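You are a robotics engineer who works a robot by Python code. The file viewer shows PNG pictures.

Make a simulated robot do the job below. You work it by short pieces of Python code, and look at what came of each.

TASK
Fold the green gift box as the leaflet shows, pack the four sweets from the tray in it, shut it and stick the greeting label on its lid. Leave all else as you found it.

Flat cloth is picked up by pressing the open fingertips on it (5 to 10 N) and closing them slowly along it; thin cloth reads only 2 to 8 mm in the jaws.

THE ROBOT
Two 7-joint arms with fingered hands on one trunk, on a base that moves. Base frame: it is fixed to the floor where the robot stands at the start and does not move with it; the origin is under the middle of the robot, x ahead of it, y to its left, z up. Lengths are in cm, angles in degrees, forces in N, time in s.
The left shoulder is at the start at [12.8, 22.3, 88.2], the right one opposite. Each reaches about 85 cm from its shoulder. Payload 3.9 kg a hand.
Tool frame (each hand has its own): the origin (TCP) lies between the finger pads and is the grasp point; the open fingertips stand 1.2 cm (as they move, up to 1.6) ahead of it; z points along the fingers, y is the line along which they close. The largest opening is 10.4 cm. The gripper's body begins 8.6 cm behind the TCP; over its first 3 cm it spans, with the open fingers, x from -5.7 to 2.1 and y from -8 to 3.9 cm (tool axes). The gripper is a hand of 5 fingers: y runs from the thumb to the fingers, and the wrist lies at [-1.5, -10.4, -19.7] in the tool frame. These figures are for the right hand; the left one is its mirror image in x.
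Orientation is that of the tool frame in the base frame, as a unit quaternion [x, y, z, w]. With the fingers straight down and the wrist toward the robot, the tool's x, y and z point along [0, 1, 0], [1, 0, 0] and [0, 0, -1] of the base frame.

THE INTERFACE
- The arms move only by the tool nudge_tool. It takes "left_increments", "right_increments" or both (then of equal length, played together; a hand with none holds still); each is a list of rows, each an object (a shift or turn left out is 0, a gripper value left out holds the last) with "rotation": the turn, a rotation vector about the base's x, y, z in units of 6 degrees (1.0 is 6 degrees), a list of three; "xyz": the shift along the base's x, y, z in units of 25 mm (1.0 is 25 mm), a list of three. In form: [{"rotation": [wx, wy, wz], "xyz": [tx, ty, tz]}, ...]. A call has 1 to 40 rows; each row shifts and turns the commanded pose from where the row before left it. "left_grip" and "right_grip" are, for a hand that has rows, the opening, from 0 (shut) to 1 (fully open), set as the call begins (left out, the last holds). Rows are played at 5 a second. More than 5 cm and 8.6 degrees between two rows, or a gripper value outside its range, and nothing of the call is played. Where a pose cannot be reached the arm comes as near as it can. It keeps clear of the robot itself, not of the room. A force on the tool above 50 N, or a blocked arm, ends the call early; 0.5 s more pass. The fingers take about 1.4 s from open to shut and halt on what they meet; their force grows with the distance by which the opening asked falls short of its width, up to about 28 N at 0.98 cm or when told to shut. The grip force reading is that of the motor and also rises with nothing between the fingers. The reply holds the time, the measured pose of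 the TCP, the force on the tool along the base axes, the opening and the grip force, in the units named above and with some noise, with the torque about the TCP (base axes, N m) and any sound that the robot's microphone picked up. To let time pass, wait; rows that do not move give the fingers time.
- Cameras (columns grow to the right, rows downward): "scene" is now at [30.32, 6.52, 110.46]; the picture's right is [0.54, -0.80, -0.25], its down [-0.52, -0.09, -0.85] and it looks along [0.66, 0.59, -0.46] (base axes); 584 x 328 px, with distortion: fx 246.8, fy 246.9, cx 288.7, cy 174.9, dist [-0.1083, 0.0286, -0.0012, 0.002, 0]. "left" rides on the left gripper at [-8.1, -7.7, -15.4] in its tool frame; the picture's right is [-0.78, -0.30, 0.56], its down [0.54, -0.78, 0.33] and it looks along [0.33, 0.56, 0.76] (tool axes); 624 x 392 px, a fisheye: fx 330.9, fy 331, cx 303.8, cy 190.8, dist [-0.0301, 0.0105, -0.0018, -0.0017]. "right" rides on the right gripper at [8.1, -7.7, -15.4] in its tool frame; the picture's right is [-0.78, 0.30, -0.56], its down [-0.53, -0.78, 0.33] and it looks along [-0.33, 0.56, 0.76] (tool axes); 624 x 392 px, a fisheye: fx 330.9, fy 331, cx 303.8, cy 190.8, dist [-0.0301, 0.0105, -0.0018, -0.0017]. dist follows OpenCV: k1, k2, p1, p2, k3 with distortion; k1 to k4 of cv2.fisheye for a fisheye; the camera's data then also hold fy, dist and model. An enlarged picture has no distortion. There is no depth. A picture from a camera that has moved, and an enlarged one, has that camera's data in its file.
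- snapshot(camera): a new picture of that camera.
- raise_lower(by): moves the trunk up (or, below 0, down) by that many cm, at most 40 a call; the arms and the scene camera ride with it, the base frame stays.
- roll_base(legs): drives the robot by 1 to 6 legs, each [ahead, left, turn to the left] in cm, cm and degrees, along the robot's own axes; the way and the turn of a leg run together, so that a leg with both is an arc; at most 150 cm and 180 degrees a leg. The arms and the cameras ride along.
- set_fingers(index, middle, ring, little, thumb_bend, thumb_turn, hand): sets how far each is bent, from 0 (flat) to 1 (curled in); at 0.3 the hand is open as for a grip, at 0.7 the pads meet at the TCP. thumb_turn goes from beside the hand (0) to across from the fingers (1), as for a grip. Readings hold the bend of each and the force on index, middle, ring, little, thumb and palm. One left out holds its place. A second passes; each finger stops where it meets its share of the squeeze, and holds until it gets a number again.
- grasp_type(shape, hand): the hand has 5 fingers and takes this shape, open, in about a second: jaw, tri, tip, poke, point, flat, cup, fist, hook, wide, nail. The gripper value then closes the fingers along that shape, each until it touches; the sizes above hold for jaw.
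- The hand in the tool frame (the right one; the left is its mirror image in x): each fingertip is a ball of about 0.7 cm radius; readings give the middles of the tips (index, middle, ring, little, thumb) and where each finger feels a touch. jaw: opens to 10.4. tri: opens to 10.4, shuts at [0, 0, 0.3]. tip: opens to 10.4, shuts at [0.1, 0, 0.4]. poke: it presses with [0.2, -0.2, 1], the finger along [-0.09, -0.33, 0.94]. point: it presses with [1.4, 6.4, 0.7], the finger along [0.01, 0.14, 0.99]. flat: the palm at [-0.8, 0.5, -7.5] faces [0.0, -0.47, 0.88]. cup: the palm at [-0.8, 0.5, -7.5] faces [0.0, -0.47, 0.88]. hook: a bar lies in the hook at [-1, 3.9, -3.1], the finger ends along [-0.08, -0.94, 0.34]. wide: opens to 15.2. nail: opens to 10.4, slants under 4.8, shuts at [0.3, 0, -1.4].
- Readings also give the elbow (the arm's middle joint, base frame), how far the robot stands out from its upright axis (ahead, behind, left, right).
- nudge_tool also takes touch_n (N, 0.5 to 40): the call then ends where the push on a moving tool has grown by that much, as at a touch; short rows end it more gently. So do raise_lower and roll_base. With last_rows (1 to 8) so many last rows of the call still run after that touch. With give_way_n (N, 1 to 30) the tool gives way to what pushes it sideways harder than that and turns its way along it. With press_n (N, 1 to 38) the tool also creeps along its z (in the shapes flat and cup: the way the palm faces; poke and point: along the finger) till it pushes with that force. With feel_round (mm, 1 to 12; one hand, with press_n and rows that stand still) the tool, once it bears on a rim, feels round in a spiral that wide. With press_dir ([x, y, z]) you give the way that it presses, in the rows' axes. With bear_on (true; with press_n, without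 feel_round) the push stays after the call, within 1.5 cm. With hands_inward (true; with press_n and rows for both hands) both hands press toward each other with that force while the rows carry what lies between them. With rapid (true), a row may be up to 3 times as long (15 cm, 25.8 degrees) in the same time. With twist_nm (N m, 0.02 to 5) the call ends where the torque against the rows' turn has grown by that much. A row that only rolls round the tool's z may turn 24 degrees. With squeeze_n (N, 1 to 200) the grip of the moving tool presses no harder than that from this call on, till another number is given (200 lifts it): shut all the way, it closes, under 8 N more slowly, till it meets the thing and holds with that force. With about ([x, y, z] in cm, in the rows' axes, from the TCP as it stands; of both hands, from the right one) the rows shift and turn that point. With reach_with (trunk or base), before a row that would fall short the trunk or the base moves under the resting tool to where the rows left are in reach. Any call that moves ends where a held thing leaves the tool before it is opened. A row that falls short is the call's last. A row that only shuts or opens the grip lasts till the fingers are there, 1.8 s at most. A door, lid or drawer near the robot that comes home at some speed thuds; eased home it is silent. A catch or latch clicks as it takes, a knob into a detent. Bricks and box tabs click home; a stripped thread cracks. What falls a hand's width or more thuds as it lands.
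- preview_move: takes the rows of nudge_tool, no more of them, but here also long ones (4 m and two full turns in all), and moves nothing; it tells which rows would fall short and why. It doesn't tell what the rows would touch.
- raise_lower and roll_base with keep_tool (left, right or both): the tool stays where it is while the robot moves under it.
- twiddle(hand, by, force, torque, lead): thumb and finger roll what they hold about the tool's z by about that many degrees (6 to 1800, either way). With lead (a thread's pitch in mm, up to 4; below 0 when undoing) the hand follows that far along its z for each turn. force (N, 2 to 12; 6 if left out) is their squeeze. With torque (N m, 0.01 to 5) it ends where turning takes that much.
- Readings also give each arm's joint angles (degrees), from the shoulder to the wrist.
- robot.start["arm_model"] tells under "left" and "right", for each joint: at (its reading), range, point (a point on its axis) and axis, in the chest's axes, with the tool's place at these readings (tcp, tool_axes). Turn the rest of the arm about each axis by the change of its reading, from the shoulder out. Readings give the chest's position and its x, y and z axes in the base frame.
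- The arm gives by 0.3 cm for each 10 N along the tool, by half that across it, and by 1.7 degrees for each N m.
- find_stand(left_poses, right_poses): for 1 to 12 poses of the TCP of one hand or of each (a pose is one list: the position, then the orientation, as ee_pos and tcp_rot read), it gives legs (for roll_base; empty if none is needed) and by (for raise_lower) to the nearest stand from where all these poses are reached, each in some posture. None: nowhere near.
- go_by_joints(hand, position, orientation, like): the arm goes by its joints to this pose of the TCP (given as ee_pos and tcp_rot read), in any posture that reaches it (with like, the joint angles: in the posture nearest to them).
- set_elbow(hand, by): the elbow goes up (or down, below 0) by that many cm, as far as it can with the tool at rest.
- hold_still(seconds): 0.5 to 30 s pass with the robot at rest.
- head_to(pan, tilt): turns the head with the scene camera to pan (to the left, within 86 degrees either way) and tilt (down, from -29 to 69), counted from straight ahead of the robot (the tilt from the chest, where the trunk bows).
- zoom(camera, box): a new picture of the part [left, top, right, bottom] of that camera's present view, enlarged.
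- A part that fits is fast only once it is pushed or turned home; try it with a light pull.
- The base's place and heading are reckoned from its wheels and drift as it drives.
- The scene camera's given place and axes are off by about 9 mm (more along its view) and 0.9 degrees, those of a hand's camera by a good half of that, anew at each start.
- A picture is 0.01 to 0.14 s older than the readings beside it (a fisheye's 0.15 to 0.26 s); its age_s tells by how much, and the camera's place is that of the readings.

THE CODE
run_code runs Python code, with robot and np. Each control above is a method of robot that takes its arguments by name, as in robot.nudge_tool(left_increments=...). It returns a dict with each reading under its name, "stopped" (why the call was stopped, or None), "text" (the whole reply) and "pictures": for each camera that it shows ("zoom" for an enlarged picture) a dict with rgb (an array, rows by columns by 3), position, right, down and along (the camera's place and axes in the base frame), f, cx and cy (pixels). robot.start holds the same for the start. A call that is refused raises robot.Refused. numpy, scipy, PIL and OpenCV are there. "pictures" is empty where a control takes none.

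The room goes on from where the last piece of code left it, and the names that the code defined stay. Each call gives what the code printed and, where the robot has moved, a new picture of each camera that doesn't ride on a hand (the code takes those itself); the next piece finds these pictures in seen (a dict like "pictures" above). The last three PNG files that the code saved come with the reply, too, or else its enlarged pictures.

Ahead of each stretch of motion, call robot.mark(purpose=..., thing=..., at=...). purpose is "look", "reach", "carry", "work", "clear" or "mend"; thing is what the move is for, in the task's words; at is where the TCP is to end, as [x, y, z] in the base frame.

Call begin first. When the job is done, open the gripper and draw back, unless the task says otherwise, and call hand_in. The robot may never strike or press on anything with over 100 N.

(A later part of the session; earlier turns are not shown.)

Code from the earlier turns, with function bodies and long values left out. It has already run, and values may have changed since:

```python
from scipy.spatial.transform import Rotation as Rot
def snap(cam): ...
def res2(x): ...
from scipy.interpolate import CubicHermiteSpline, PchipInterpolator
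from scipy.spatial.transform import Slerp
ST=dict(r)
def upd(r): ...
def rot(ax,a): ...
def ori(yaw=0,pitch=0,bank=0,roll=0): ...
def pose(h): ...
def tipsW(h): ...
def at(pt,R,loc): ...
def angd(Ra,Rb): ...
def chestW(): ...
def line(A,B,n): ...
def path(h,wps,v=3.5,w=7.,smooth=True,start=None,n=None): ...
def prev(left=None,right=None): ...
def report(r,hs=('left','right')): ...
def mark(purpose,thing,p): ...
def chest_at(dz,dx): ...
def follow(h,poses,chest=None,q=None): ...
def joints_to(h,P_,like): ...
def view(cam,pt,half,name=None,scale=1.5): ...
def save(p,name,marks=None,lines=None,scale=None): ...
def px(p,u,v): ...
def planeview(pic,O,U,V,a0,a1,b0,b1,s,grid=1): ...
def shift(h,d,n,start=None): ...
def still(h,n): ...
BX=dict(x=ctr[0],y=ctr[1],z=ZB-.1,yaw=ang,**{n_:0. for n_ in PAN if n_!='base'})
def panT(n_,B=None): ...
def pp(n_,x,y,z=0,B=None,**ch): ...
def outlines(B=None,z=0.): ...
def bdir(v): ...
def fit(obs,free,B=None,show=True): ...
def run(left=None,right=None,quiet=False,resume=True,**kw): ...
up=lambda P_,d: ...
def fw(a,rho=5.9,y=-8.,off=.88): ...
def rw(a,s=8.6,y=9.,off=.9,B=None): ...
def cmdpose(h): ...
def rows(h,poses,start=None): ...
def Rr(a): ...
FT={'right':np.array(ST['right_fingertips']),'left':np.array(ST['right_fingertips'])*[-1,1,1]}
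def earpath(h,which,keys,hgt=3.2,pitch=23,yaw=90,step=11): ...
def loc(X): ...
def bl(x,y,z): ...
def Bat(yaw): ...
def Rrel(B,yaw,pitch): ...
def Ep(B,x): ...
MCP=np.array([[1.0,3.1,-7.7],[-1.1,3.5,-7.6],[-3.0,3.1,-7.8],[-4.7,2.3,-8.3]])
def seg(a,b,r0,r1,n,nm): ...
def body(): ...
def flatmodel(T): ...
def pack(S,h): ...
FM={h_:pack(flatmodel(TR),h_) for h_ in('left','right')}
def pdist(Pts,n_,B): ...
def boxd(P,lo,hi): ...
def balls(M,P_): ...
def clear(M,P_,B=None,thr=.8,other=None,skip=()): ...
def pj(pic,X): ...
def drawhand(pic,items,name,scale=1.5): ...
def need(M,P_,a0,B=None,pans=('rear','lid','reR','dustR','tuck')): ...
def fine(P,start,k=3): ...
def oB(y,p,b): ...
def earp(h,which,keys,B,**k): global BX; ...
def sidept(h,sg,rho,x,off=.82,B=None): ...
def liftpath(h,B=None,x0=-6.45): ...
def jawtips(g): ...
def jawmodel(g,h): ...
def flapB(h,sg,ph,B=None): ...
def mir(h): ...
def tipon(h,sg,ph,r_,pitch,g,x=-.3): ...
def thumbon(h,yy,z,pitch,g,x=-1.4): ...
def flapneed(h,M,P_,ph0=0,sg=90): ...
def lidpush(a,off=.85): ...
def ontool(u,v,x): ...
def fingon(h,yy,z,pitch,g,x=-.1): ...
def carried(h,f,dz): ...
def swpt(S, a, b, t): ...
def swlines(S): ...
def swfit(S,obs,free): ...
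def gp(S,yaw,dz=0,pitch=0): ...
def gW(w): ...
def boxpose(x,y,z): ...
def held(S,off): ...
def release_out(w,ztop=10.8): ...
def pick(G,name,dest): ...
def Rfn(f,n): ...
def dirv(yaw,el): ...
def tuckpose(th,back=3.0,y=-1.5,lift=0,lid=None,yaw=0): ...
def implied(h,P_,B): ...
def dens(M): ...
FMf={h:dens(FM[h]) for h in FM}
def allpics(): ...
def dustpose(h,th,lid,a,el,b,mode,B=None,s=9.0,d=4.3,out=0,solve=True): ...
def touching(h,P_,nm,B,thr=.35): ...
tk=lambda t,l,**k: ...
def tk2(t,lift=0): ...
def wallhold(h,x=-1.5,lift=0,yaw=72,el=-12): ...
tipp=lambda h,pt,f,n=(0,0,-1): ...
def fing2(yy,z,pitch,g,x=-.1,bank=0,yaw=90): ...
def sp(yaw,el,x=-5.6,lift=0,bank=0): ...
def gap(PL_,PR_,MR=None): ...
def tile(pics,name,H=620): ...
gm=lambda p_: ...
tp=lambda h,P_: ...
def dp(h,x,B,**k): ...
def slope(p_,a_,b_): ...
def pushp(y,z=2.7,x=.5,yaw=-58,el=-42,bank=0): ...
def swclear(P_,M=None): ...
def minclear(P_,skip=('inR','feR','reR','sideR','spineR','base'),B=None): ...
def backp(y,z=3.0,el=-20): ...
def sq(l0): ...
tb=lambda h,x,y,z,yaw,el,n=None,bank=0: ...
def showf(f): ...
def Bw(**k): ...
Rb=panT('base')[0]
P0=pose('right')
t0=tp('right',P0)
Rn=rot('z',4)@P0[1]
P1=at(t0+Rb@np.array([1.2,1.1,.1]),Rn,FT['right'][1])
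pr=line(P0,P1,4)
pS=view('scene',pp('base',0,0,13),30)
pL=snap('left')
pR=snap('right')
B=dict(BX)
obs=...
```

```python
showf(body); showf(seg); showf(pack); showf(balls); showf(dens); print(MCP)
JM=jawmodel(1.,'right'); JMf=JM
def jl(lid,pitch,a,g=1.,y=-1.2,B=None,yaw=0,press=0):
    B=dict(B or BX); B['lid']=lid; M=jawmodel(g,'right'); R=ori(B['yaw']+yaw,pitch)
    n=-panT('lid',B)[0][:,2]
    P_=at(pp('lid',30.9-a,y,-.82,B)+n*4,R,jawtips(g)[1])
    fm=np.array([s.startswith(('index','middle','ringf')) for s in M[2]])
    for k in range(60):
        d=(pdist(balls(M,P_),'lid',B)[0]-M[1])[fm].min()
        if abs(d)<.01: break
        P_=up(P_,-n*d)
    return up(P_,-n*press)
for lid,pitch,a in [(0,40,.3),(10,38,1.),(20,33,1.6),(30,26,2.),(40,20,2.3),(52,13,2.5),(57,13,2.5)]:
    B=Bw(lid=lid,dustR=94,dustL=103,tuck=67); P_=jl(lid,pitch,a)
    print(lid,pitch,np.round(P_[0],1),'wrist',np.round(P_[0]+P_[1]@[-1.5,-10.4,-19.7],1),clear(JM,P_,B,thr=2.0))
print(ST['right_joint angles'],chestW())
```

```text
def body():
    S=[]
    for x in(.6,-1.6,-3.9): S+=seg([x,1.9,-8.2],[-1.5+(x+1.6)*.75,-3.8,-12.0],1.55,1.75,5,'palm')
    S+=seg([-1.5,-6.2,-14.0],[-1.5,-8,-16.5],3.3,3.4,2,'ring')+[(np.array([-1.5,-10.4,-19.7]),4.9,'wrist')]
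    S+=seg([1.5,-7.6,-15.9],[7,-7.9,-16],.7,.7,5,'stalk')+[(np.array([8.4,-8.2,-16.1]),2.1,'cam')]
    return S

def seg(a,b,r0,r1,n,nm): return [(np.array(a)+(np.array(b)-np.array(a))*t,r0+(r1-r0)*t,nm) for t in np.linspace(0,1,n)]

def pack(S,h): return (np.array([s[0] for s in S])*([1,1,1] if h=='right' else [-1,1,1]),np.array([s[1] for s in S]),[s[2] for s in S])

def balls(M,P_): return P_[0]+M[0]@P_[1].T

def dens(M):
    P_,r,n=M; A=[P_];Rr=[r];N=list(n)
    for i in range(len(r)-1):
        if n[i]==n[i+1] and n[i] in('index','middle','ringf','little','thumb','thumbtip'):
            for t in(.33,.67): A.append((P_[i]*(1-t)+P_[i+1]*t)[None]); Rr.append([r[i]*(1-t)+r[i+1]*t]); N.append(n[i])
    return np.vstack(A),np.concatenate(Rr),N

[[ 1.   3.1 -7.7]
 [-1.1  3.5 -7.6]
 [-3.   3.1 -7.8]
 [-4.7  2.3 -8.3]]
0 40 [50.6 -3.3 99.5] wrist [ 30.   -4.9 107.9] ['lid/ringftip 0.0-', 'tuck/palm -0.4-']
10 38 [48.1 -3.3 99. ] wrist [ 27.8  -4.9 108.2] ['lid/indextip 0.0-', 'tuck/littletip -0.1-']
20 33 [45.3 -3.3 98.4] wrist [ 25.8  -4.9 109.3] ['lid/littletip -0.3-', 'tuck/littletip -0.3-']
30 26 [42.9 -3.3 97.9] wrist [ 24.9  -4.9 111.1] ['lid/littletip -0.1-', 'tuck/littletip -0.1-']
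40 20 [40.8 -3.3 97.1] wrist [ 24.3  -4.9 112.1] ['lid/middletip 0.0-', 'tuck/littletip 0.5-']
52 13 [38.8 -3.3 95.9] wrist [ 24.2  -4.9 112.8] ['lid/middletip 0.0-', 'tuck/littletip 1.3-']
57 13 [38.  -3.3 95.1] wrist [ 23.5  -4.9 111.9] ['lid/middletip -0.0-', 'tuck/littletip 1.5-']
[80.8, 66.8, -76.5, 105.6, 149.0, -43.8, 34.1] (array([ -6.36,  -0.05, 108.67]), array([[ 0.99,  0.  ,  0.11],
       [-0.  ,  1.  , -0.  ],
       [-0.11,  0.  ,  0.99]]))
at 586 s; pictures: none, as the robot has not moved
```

```python
Rb=panT('base')[0]
KJ=[(0,42,.6),(10,39,1.1),(20,33,1.6),(30,26,2.),(40,20,2.3),(52,13,2.5)]
PJ=[jl(*k) for k in KJ]
P0=pose('right')
V1=(P0[0]+Rb@np.array([-1.5,-8.5,0]),rot('z',-8)@P0[1])
pre=up(PJ[0],Rb@np.array([2.2,0,2.2]))
Rm=Slerp([0,1],Rot.from_matrix([V1[1],pre[1]]))
V2=(pp('base',0.5,-19,27),Rm(.45).as_matrix()); V3=(pp('base',5.5,-7,27.5),Rm(.88).as_matrix())
p1=path('right',[V1],v=2.2,w=5); p2=path('right',[V2,V3,pre],v=3.2,w=7,start=V1)
B=Bw(dustR=94,lid=3); B2=Bw(dustR=94,lid=-2)
print(len(p1),len(p2),angd(V1[1],pre[1]))
for P_ in p1: print(np.round(loc(tp('right',P_)),1),clear(FMf['right'],P_,B,thr=1.2))
print('jaw at V1',clear(JM,V1,B,thr=2.5))
for P_ in p2: print(np.round(loc(P_[0]),1),clear(JM,P_,B,thr=1.5,other=(FM['left'],pose('left'))),clear(JM,P_,B2,thr=1.5))
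fl=follow('right',p1+p2+PJ)
print([ (np.round(q).astype(int).tolist(),round(e,1),round(ea,1)) for q,e,ea,J in fl[::4]+fl[-3:]])
pv=prev(None,p1+p2+path('right',PJ,start=pre))
```

```text
6 19 105.50843922187
[ 1.8 -8.8 16. ] ['dustR/index -0.8+']
[  1.6 -10.5  16. ] ['dustR/middle -0.8-']
[  1.3 -12.4  16. ] ['dustR/middle 0.8-']
[  1.  -14.3  16. ] []
[  0.8 -16.   16. ] []
[  0.6 -17.3  16. ] []
jaw at V1 []
[ -8.  -18.2  21.6] [] []
[ -6.8 -18.4  22.5] [] []
[ -5.6 -18.7  23.4] [] []
[ -4.4 -18.8  24.4] [] []
[ -3.2 -19.   25.2] [] []
[ -2.  -19.1  26. ] [] []
[ -0.8 -19.1  26.6] [] []
[  0.3 -19.1  27. ] [] []
[  1.3 -18.8  27.1] [] []
[  2.2 -17.5  27.2] [] []
[  3.  -15.5  27.3] [] []
[  3.8 -13.1  27.4] [] []
[  4.4 -10.8  27.5] [] []
[ 5.  -8.6 27.5] ['tuck/thumbtip 0.9+'] []
[ 5.6 -6.7 27.5] ['tuck/thumbtip 0.5+'] []
[ 6.2 -5.  26.6] ['tuck/thumb 0.7+'] []
[ 6.6 -3.4 25. ] ['tuck/thumb 0.7+'] []
[ 7.1 -1.7 23. ] ['tuck/thenar 0.5+'] []
[ 7.5 -0.1 21. ] ['tuck/thenar 0.4+'] ['tuck/palm 0.5-']
[([67, 66, -58, 106, 140, -48, 42], 0.0, np.float64(0.0)), ([32, 59, -10, 108, 122, -63, 54], 0.0, np.float64(0.0)), ([42, 55, -7, 106, 106, -72, 58], 0.0, np.float64(0.0)), ([62, 58, -24, 106, 91, -70, 57], 0.0, np.float64(0.0)), ([79, 55, -44, 114, 61, -69, 65], 0.0, np.float64(0.0)), ([93, 38, -67, 117, 30, -81, 76], 0.0, np.float64(0.0)), ([89, 25, -79, 111, 8, -87, 80], 0.0, np.float64(0.0)), ([94, 25, -81, 125, 29, -102, 87], 0.0, np.float64(0.0)), ([94, 25, -81, 125, 29, -102, 87], 0.0, np.float64(0.0)), ([103, 26, -87, 126, 41, -99, 94], 0.0, np.float64(0.0)), ([109, 26, -92, 126, 52, -94, 99], 0.0, np.float64(0.0))]
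PREVIEW every row is in reach
right fingertips at the last pose, as now bent (base frame): [[92.5, 9.6, 100.6], [94.2, 11.3, 100.1], [96.7, 11.1, 100.5], [99.5, 9.6, 101.3], [91.1, 4.6, 101.9]]
at 586 s; pictures: scene
```

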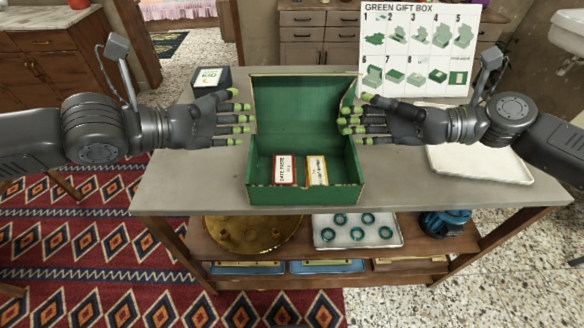

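```python
print([j['range'] for j in robot.start['arm_model']['right']['joints']] if 'joints' in robot.start['arm_model']['right'] else robot.start['arm_model']['right'].keys())
def corner(lid,tuck,a,D,y=-1.2,B=None,yaw=0):
    # fingertips (open jaw place) on lid at a from crease, thumb ball D from them on the tuck's face
    B=dict(B or BX); B['lid']=lid; B['tuck']=tuck
    F=pp('lid',30.9-a,y,-.82,B); bs=np.linspace(1,8,141)
    Ts=np.array([pp('tuck',30.9+b,y,-.86,B) for b in bs]); i=np.abs(np.linalg.norm(Ts-F,axis=1)-D).argmin(); v=(F-Ts[i])@panT('base',B)[0]
    pitch=np.degrees(np.arctan2(v[2],v[0]))
    return at(F,ori(B['yaw']+yaw,pitch),jawtips(1)[1]),pitch,bs[i]
CK=[]
for lid,tuck,a in [(52,68,2.3),(53,80,2.5),(55,93,2.8),(58,106,3.1),(64,106,3.1),(68,104,3.1)]:
    P_,pi,b=corner(lid,tuck,a,6.9); CK.append(P_); B=Bw(lid=lid,tuck=tuck)
    print(lid,tuck,round(pi,1),round(b,1),np.round(P_[0],1),'tip',np.round(loc(pp('tuck',38.1,0,0,B)),1),'thumb',np.round(loc(P_[0]+P_[1]@[0,-1,.4]),1))
END=[jl(80,35,2.5),jl(91,25,2.)]
fl=follow('right',p1+p2+PJ+CK+END)
for q,e,ea,J in fl[-9:]: print(np.round(q).astype(int),round(e,1),round(ea,1),np.round(J[3] if hasattr(J,'__len__') else J,1) if 0 else '')
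pv=prev(None,[V1,V2,V3,pre]+PJ+CK+END)
```

```text
dict_keys(['at', 'range', 'point', 'axis', 'slides', 'tcp', 'tool_axes'])
52 68 5.1 4.7 [38.5 -3.3 96.9] tip [-10.    0.   14.2] thumb [-8.2 -0.1 16.2]
53 80 13.6 4.8 [38.6 -3.3 95.7] tip [-9.2  0.  12.7] thumb [-8.  -0.1 14.9]
55 93 23.5 5.1 [38.8 -3.3 94.2] tip [-8.1  0.  11. ] thumb [-7.7 -0.1 13.2]
58 106 35.8 5.6 [39.2 -3.3 92.4] tip [-6.8 -0.   9.5] thumb [-7.1 -0.1 11.3]
64 106 41.8 5.6 [38.8 -3.3 90.8] tip [-6.9  0.   7.9] thumb [-7.4 -0.1  9.7]
68 104 43.9 5.5 [38.5 -3.3 89.9] tip [-7.1 -0.   6.9] thumb [-7.6 -0.1  8.7]
[109  26 -92 126  52 -94  99] 0.0 0.0 
[115  26 -93 121  65 -89  95] 0.0 0.0 
[115  25 -98 126  54 -90 103] 0.0 0.0 
[ 112   23 -103  131   39  -96  110] 0.0 0.0 
[ 103   21 -108  134   17 -106  112] 0.0 0.0 
[  90   22 -106  134   -1 -111  104] 0.0 0.0 
[  76   24  -97  133  -15 -110   91] 0.0 0.0 
[  64   23  -85  136  -13 -111   80] 0.0 0.0 
[  59   21  -75  136   -4 -113   75] 0.0 0.0 
PREVIEW every row is in reach
right fingertips at the last pose, as now bent (base frame): [[94.0, 5.0, 93.3], [95.7, 6.8, 93.0], [98.2, 6.6, 93.3], [101.1, 4.9, 93.5], [92.6, -0.1, 93.7]]
at 586 s; pictures: scene
```

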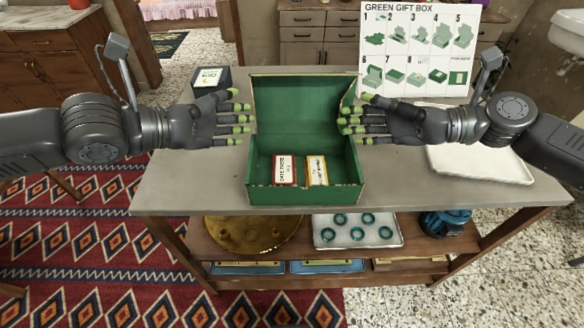

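```python
print(robot.start['arm_model']['right']['range'])
for yw in (0,12,20):
    PJ_=[jl(*k,yaw=yw) for k in KJ]; CK_=[corner(*k,6.9,yaw=yw)[0] for k in [(52,68,2.3),(55,93,2.8),(58,106,3.1),(68,104,3.1)]]
    fl=follow('right',p1+p2+PJ_+CK_+[jl(91,25,2.,yaw=yw)])
    print(yw)
    for q,e,ea,J in fl[-11::2]: print('  ',np.round(q).astype(int),round(e,1),round(ea,1))
print(ST['right_elbow'] if 'right_elbow' in ST else [k for k in ST if 'elbow' in k])
print(pv['text'])
```

```text
[[-66.0, 170.0], [-23.0, 147.0], [-147.0, 147.0], [2.0, 144.0], [-164.0, 164.0], [-115.0, 115.0], [-172.0, 172.0]]
0
   [ 84  25 -79 115   4 -90  80] 0.0 0.0
   [  87   25  -77  124   16 -101   81] 0.0 0.0
   [103  26 -87 126  41 -99  94] 0.0 0.0
   [115  26 -93 121  65 -89  95] 0.0 0.0
   [ 102   21 -108  134   17 -106  112] 0.0 0.0
   [  82   23  -95  136   13 -111   99] 0.0 0.0
12
   [ 83  34 -77 118   8 -72  76] 0.0 0.0
   [ 85  34 -75 127  20 -84  74] 0.0 0.0
   [ 95  34 -79 129  40 -89  79] 0.0 0.0
   [107  33 -85 123  62 -85  79] 0.0 0.0
   [ 88  35 -95 139   5 -91  92] 0.0 0.0
   [ 70  34 -84 141   7 -96  81] 0.0 0.0
20
   [ 83  40 -77 118  12 -59  72] 0.0 0.0
   [ 85  41 -74 127  25 -71  69] 0.0 0.0
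   [ 92  40 -76 129  42 -79  69] 0.0 0.0
   [102  37 -81 124  63 -82  68] 0.0 0.0
   [ 80  44 -87 140   5 -77  82] 0.0 0.0
   [ 68  41 -81 142   9 -83  75] 0.0 0.0
[150.02, -7.21, 104.3]
every row is in reach
right fingertips at the last pose, as now bent (base frame): [[94.0, 5.0, 93.3], [95.7, 6.8, 93.0], [98.2, 6.6, 93.3], [101.1, 4.9, 93.5], [92.6, -0.1, 93.7]]
at 586 s; pictures: none, as the robot has not moved
```

```python
YW=3
PJ=[jl(*k,yaw=YW) for k in KJ]
pre=up(PJ[0],Rb@np.array([1.3,0,2.0]))
Rm=Slerp([0,1],Rot.from_matrix([V1[1],pre[1]]))
V2=(pp('base',-1.5,-19,28),Rm(.45).as_matrix()); V3=(pp('base',2.5,-7,29),Rm(.88).as_matrix())
p2=path('right',[V2,V3,pre],v=3.2,w=7,start=V1)
bad=[(i,clear(JM,P_,Bw(dustR=94,lid=l_),thr=1.0)) for i,P_ in enumerate(p2) for l_ in(-2,4) if clear(JM,P_,Bw(dustR=94,lid=l_),thr=1.0)]
print(bad)
assert not [b for b in bad if b[0]<len(p2)-1]
mark('work','right dust flap of the gift box',pose('right')[0])
upd(robot.hold_still(seconds=2.5))
mark('reach','lid of the gift box',pre[0])
r=run(None,path('right',[V1],v=2.2,w=5))
upd(robot.grasp_type(shape='jaw',hand='right'))
pS=view('scene',pp('base',0,0,13),30); save(gm(pS),'a.png',scale=2,lines=outlines(Bw(dustR=94,lid=0))); pS['scale']=2
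pL=snap('left'); save(gm(pL),'b.png',scale=2,lines=outlines(Bw(dustR=94,lid=0))); pL['scale']=2
print(ST['right_fingertips'] if 'right_fingertips' in ST else [k for k in ST if 'tip' in k])
```

```text
[(19, ['tuck/palm 0.3-']), (19, ['tuck/palm 0.7-'])]
t 590.0 stopped: None
  >> left_touch: [-, [1.03, 10.58, -1.2], -, -, -]
  >> right joints allow a turn about the tool's z of: [130.0, -10.0]
  >> stops so far: 1, the hardest at 54 N
  right p [ 36.66 -21.04 101.06] z [-0.28  0.96 -0.07] y [ 0.9   0.24 -0.36] F [-0.07  0.44  0.  ] w 9.6 ff [0.0, 0.0, 0.0, 0.0, 0.0, 0.0]
[[0.54, 5.95, 0.21], [-1.11, 6.28, 0.29], [-2.8, 6.36, -0.05], [-4.45, 5.91, -1.94], [1.0, -5.36, 0.36]]
at 591 s; pictures: scene, a.png, b.png
```

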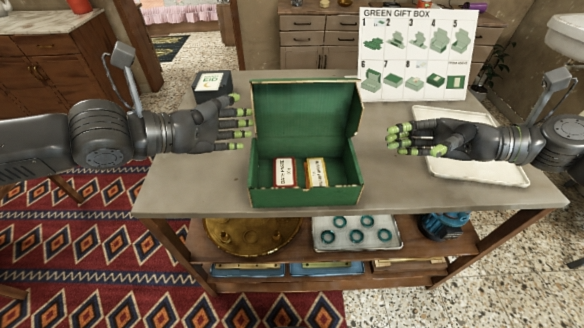

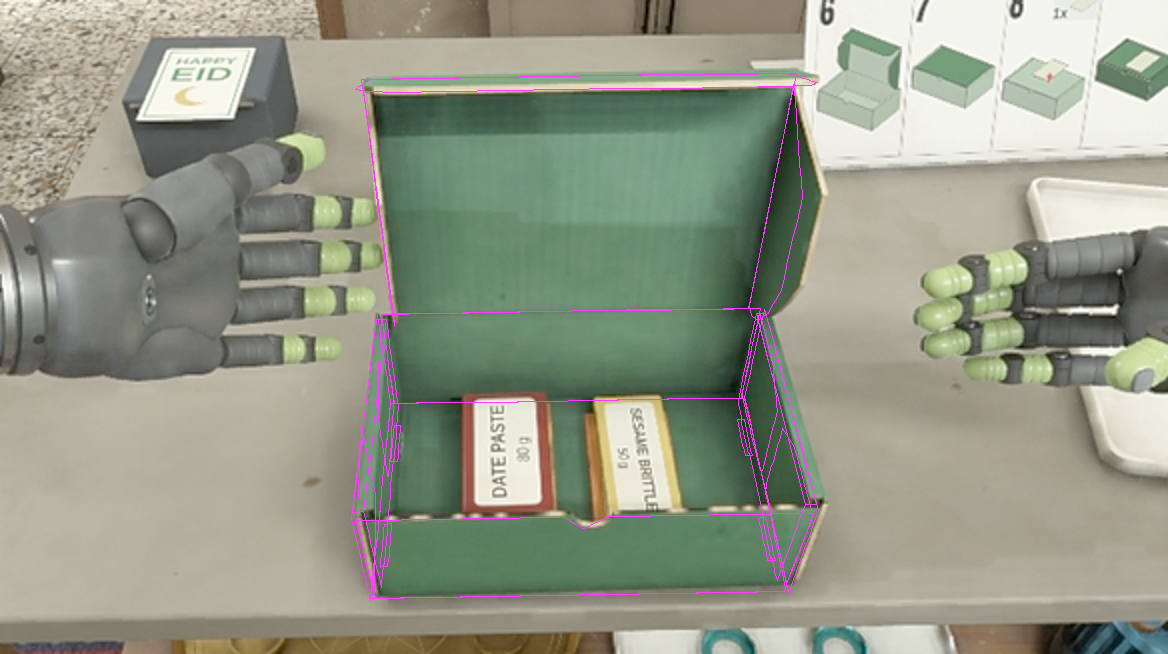

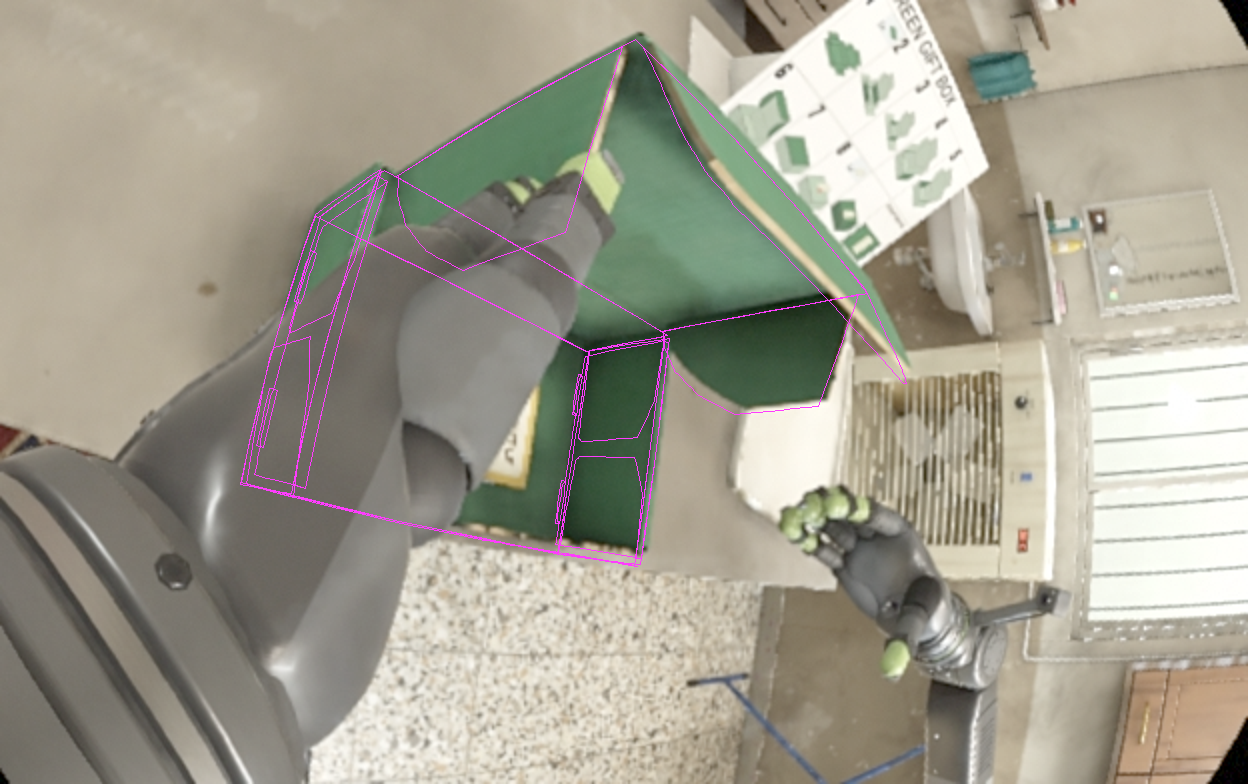

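```python
pS=view('scene',pp('base',0,0,13),30); save(gm(pS),'a.png',scale=2); pS['scale']=2
pZ=view('scene',pp('base',5,-11,12),11); save(gm(pZ),'b.png',scale=2); pZ['scale']=2
pR=snap('right'); save(gm(pR),'c.png',scale=2); pR['scale']=2
print(ST['t'])
```

```text
590.9
at 591 s; pictures: a.png, b.png, c.png
```

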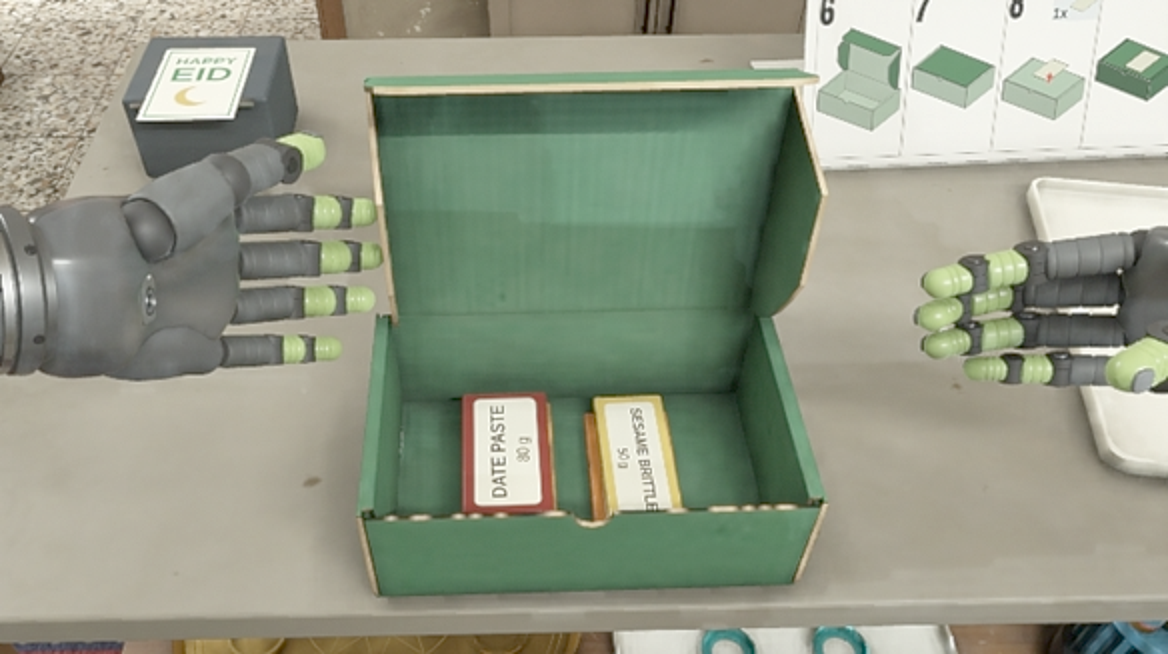

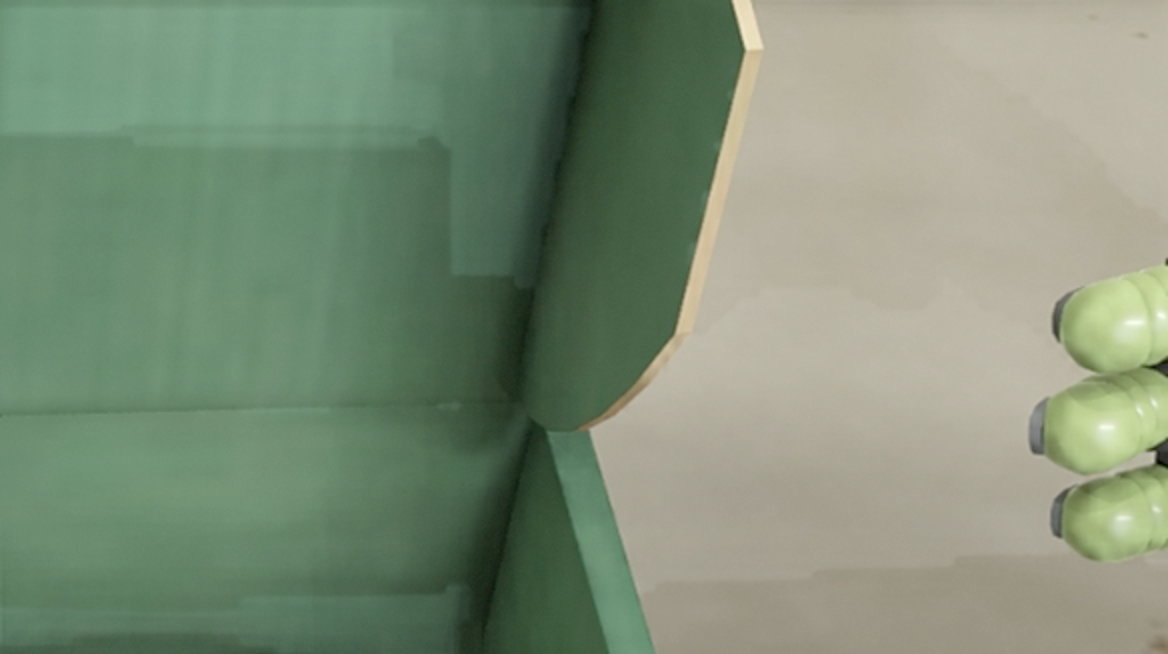

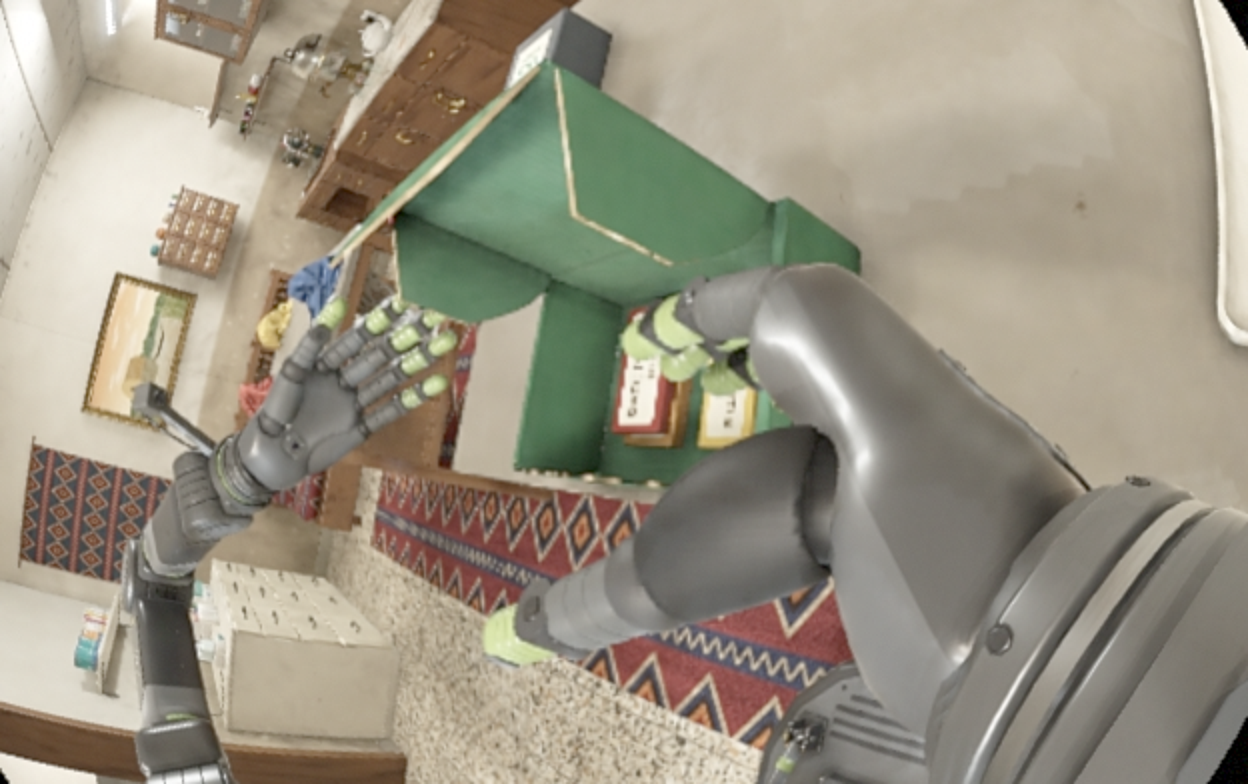

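```python
B=dict(BX); B['dustR']=86
obs=[(px(pS,824,192),'dustR',27.9,-17.95),(px(pS,802,286),'dustR',22.3,-17.95),(px(pS,379,204),'dustL',27.9,17.95),(px(pS,392,287),'dustL',22.3,17.95),
(px(pS,378,594),'base',-7.87,12.15),(px(pS,797,581),'base',-7.87,-12.15),(px(pS,360,514),'base',-7.87,12.15,7.75),(px(pS,826,503),'base',-7.87,-12.15,7.75),
(px(pZ,752,49),'dustR',27.9,-17.95),(px(pZ,684,334),'dustR',22.3,-17.95),
(px(pL,640,34),'lid',30.9,11.15),(px(pL,827,400),'dustR',27.9,-17.95),(px(pL,747,409),'dustR',22.3,-17.95),(px(pL,381,166),'base',7.87,12.15,7.75),(px(pL,910,368),'tuck',38.1,-8.8),
(px(pR,789,198),'base',7.87,-12.15,7.75),(px(pR,860,251),'base',7.87,-12.15,0),(px(pR,574,215),'dustR',27.9,-17.95),(px(pR,670,264),'dustR',22.3,-17.95),(px(pR,556,68),'dustR',30.3,-11.15),(px(pR,402,296),'dustL',27.9,17.95),(px(pR,472,322),'dustL',22.3,17.95),(px(pR,333,259),'tuck',38.1,8.8)]
fit(obs,['x','y','yaw','rear','lid','tuck','dustR','dustL'],B=B)
save(gm(pZ),'b.png',lines=outlines(B),scale=2)
```

```text
{'x': 46.08, 'y': -3.45, 'yaw': 0.6, 'rear': 88.16, 'lid': -0.03, 'tuck': 66.0, 'dustR': 86.76, 'dustL': 97.56} res [0.04 0.1  0.19 0.27 0.09 0.37 0.08 0.22 0.16 0.17 0.17 0.29 0.35 0.24 0.38 0.16 0.23 0.34 0.36 0.43 0.13 0.2  0.4 ]
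at 591 s; pictures: b.png
```

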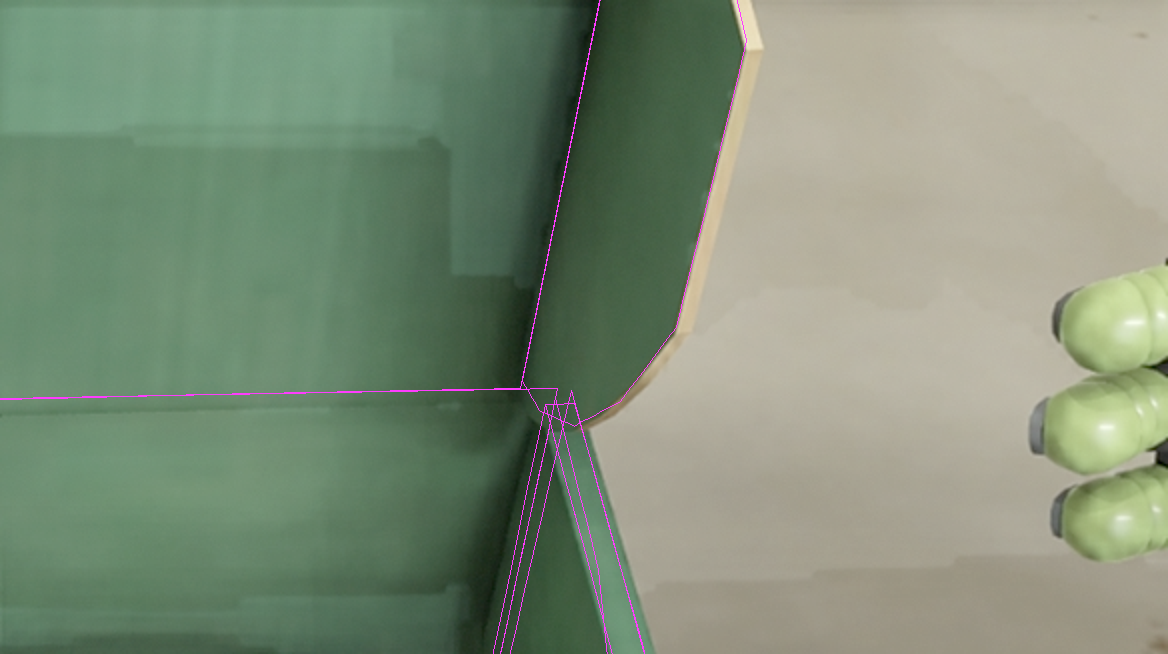

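```python
BX.update(B); Rb=panT('base')[0]
PJ=[jl(*k,yaw=YW) for k in KJ]
pre=up(PJ[0],Rb@np.array([1.3,0,2.0]))
V1=pose('right')
Rm=Slerp([0,1],Rot.from_matrix([V1[1],pre[1]]))
V2=(pp('base',-1.5,-19,28),Rm(.45).as_matrix()); V3=(pp('base',2.5,-7,29),Rm(.88).as_matrix())
p2=path('right',[V2,V3,pre],v=3.2,w=7)
bad=[(i,clear(JM,P_,BX,thr=1.0)) for i,P_ in enumerate(p2) if clear(JM,P_,BX,thr=1.0)]
print(bad)
assert not [b for b in bad if b[0]<len(p2)-1]
KLw=[(100,10,40,29,17,'face',9.7,5.2),(101,20,38,30,18,'face',10.,4.4),(101,30,37,34,22,'face',10.2,4.0),(101,40,37,39,28,'face',10.4,3.9),(101,52,38,44,33,'face',10.5,3.9)]
PLk=[pose('left')]+[dp('left',x,BX) for x in KLw]
for k,x,Pl_,Pr_ in zip(KJ[1:],KLw,PLk[1:],PJ[1:]):
    Bk=Bw(lid=k[0],dustL=x[0]); print(k[0],np.round(loc(tp('left',Pl_)),1),touching('left',Pl_,'dustL',Bk),clear(FMf['left'],Pl_,Bk,thr=1.3,skip=('dustL',)),gap(Pl_,Pr_,JM))
print(np.round(loc(tp('left',PLk[0])),1))
mark('reach','lid of the gift box',pre[0])
r=run(None,p2,right_grip=1.0)
pL=snap('left'); save(gm(pL),'b.png',scale=2,lines=outlines(BX),marks=tipsW('right')); pL['scale']=2
pS=view('scene',pp('base',0,0,16),30); save(gm(pS),'a.png',scale=2,lines=outlines(BX),marks=tipsW('right')); pS['scale']=2
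pR=snap('right'); save(gm(pR),'c.png',scale=2,lines=outlines(BX)); pR['scale']=2
print(np.round(loc(tipsW('right')),1),np.round(loc(pp('lid',30.9,0)),1),ST['right_joint angles'])
```

```text
[(19, ['tuck/palm 0.3-'])]
10 [ 1.5 11.1 16.7] mid(0.0, 9.8, 5.3) ind(0.1, 12.3, 4.5) [] (np.float64(8.5), 'thenar', 'cam')
20 [ 0.8 11.2 16. ] mid(0.0, 10.1, 4.5) ind(0.1, 12.4, 3.2) [] (np.float64(8.9), 'thenar', 'cam')
30 [-0.3 11.3 14.9] mid(0.0, 10.3, 4.1) ind(0.0, 12.2, 2.3) [] (np.float64(8.5), 'ring', 'cam')
40 [-1.4 11.3 13.6] ind(0.0, 11.8, 1.8) mid(0.0, 10.5, 4.0) ['lid/index 1.1+'] (np.float64(8.0), 'ring', 'cam')
52 [-2.5 11.3 11.5] ind(0.0, 11.2, 1.5) mid(0.0, 10.6, 4.0) ['lid/index 0.8+'] (np.float64(7.9), 'ring', 'cam')
[ 1.7 11.1 16.8]
t 595.7 stopped: None
  >> left_touch: [-, [0.98, 10.83, -1.39], -, -, -]
  >> right joints allow a turn about the tool's z of: [90.0, -80.0]
  >> stops so far: 1, the hardest at 54 N
  right p [ 52.89  -3.7  101.27] z [ 0.67  0.04 -0.74] y [0.74 0.05 0.67] F [ 1.14 -0.05 -0.1 ] w 10.19 ff [0.0, 0.0, 0.0, 0.0, 0.0, 0.1]
[[11.3  0.5 24.8]
 [11.5 -1.2 24.7]
 [11.4 -2.8 25. ]
 [10.  -4.5 26.3]
 [ 2.5 -0.5 16.9]] [ 8.7  0.  23.1] [97.7, 29.1, -92.4, 113.3, 11.6, -80.2, 90.0]
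at 596 s; pictures: scene, b.png, a.png, c.png
```

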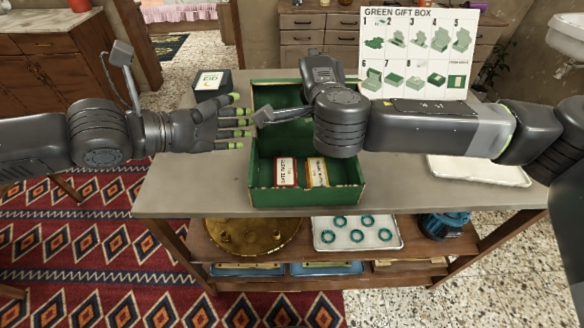

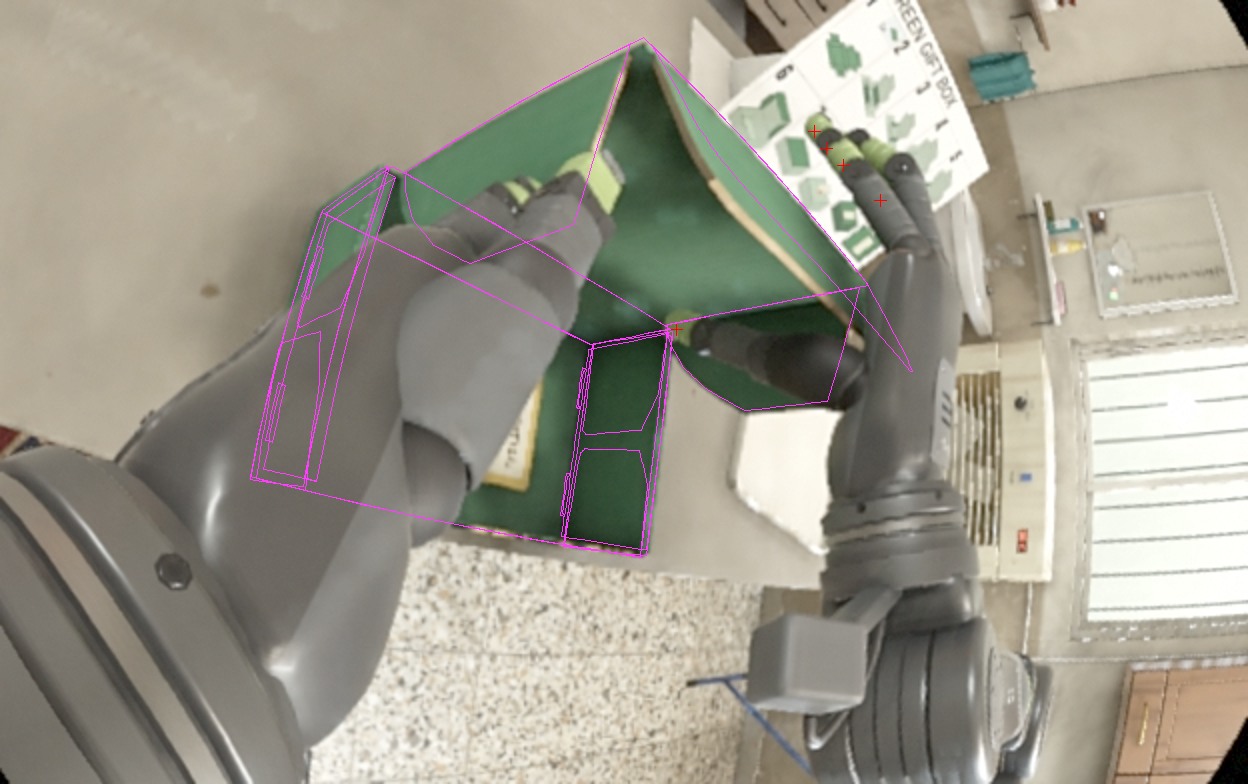

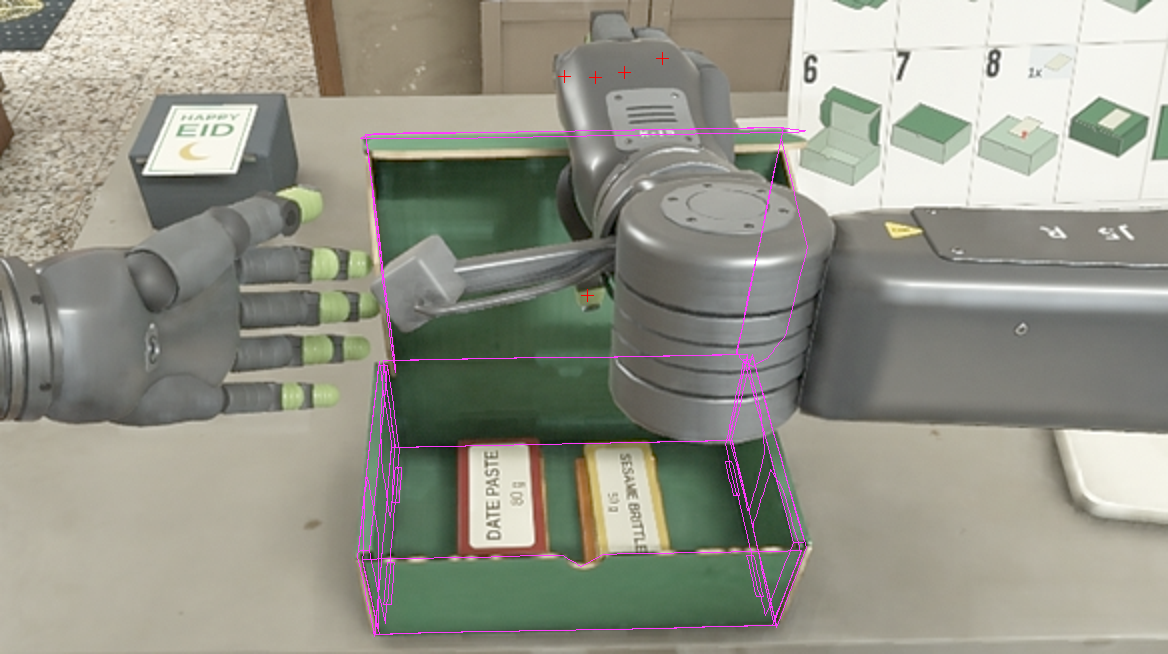

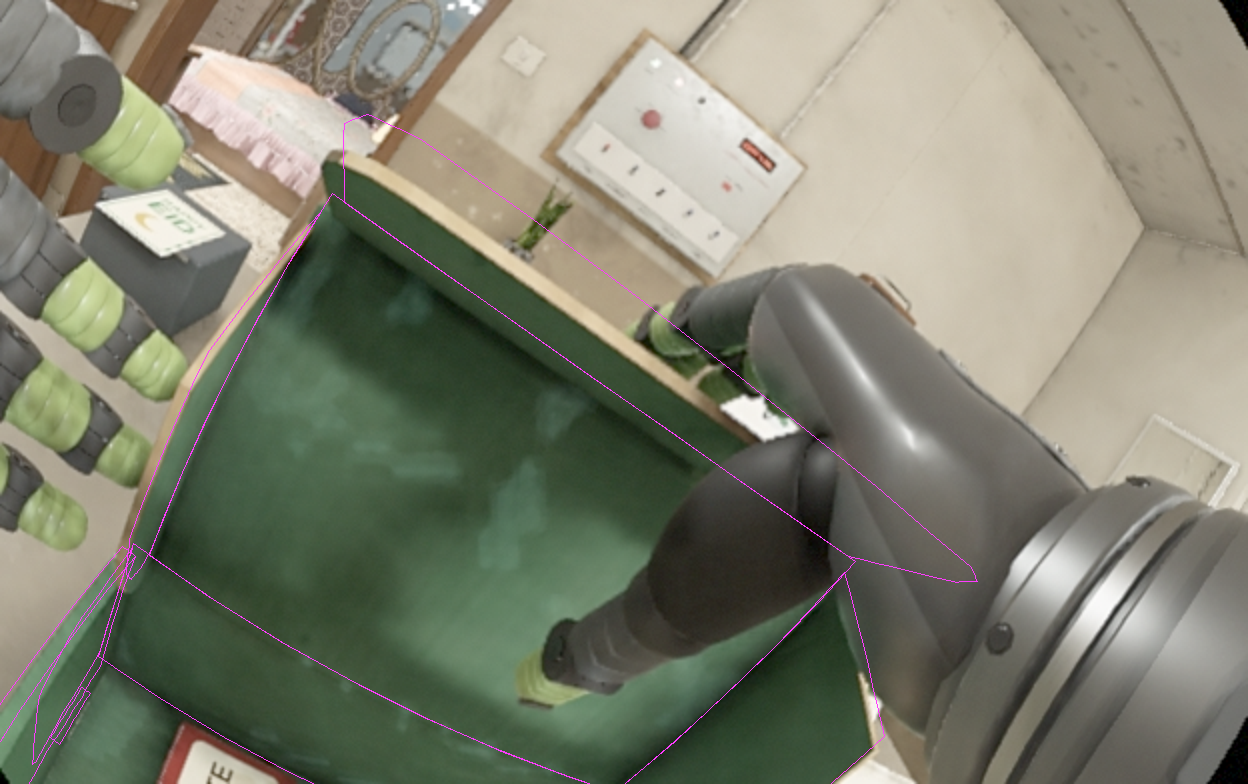

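```python
print(ST['right_fingertips'],ST.get('right_touch'),pre[0],pose('right')[0],angd(pre[1],pose('right')[1]))
print(np.round(loc(pre[0]+jawtips(1)@pre[1].T),1))
for k,P_ in zip(KJ,PJ): print(k,np.round(loc(P_[0]+np.array(ST['right_fingertips'])@P_[1].T),1)[[1,3]].tolist(),np.round(loc(pp('lid',30.9,0,lid=k[0])),1))
```

```text
[[0.57, 5.89, 0.27], [-1.14, 5.87, 0.43], [-2.71, 5.92, 0.11], [-4.34, 5.7, -1.91], [0.01, -5.95, 0.2]] [[1.63, 10.4, -2.39], [-0.65, 11.11, -1.95], None, None, None] [ 52.71  -3.73 101.05] [ 52.89  -3.7  101.27] 0.21952892259928788
[[11.2  0.5 24.6]
 [11.3 -1.2 24.5]
 [11.2 -2.9 24.9]
 [ 9.8 -4.4 26.1]
 [ 2.3 -0.6 16.7]]
(0, 42, 0.6) [[10.0, -1.2, 22.5], [8.5, -4.5, 24.1]] [ 8.7 -0.  23.1]
(10, 39, 1.1) [[7.4, -1.2, 22.0], [6.0, -4.5, 23.8]] [ 6. -0. 23.]
(20, 33, 1.6) [[4.8, -1.2, 21.1], [3.5, -4.5, 23.0]] [ 3.4 -0.  22.4]
(30, 26, 2.0) [[2.7, -1.2, 19.9], [1.6, -4.5, 22.0]] [ 0.9 -0.  21.3]
(40, 20, 2.3) [[0.8, -1.2, 18.6], [-0.0, -4.5, 20.7]] [-1.3 -0.  19.9]
(52, 13, 2.5) [[-1.2, -1.2, 16.6], [-1.7, -4.5, 18.9]] [-3.6  0.  17.6]
at 596 s; pictures: none, as the robot has not moved
```

```python
def interp(keys,poses,ls):
    f=PchipInterpolator(keys,np.array([p for p,_ in poses])); s=Slerp(keys,Rot.from_matrix([R for _,R in poses]))
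    return [(f(l),s(l).as_matrix()) for l in ls]
KJ[0]=(0,40,.6); KJ[1]=(10,37,1.1); KJ[2]=(20,32,1.6)
PJ=[jl(*k,yaw=YW) for k in KJ]
keys=[-7]+[k[0] for k in KJ]
RP=[pose('right')]+PJ; LP=[PLk[0]]+PLk
ls=np.r_[-5,-2.3,0,np.linspace(3,32,11)]
pr=interp(keys,RP,ls); pl=interp(keys,LP,ls)
mark('work','lid of the gift box',pr[-1][0])
r=run(pl,pr)
Bk=Bw(lid=32,dustL=101,dustR=87)
pL=snap('left'); save(gm(pL),'b.png',scale=2,lines=outlines(Bk)); pL['scale']=2
pS=view('scene',pp('base',0,0,12),26); save(gm(pS),'a.png',scale=2,lines=outlines(Bk)); pS['scale']=2
pR=snap('right'); save(gm(pR),'c.png',scale=2,lines=outlines(Bk)); pR['scale']=2
```

```text
t 599.0 stopped: None
  >> left_touch: [[-1.39, 9.56, -1.86], [0.89, 10.48, -1.39], -, -, -]
  >> right_touch: [[0.69, 4.62, -1.88], -, -, -, -]
  >> left joints allow a turn about the tool's z of: [360.0, -120.0]
  >> right joints allow a turn about the tool's z of: [70.0, -260.0]
  >> stops so far: 1, the hardest at 54 N
  left p [ 38.54   4.25 102.36] z [ 0.13 -0.98 -0.11] y [ 0.74  0.17 -0.65] F [-0.84  1.64 -0.7 ] w 0.0 ff [0.9, 1.1, 0.0, 0.1, 0.0, 0.0]
  right p [42.66 -4.14 97.63] z [ 0.42  0.02 -0.91] y [0.91 0.05 0.42] F [ 2.19 -0.7   2.4 ] w 10.09 ff [2.6, 0.0, 0.1, 0.0, 0.0, 0.0]
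at 599 s; pictures: scene, b.png, a.png, c.png
```

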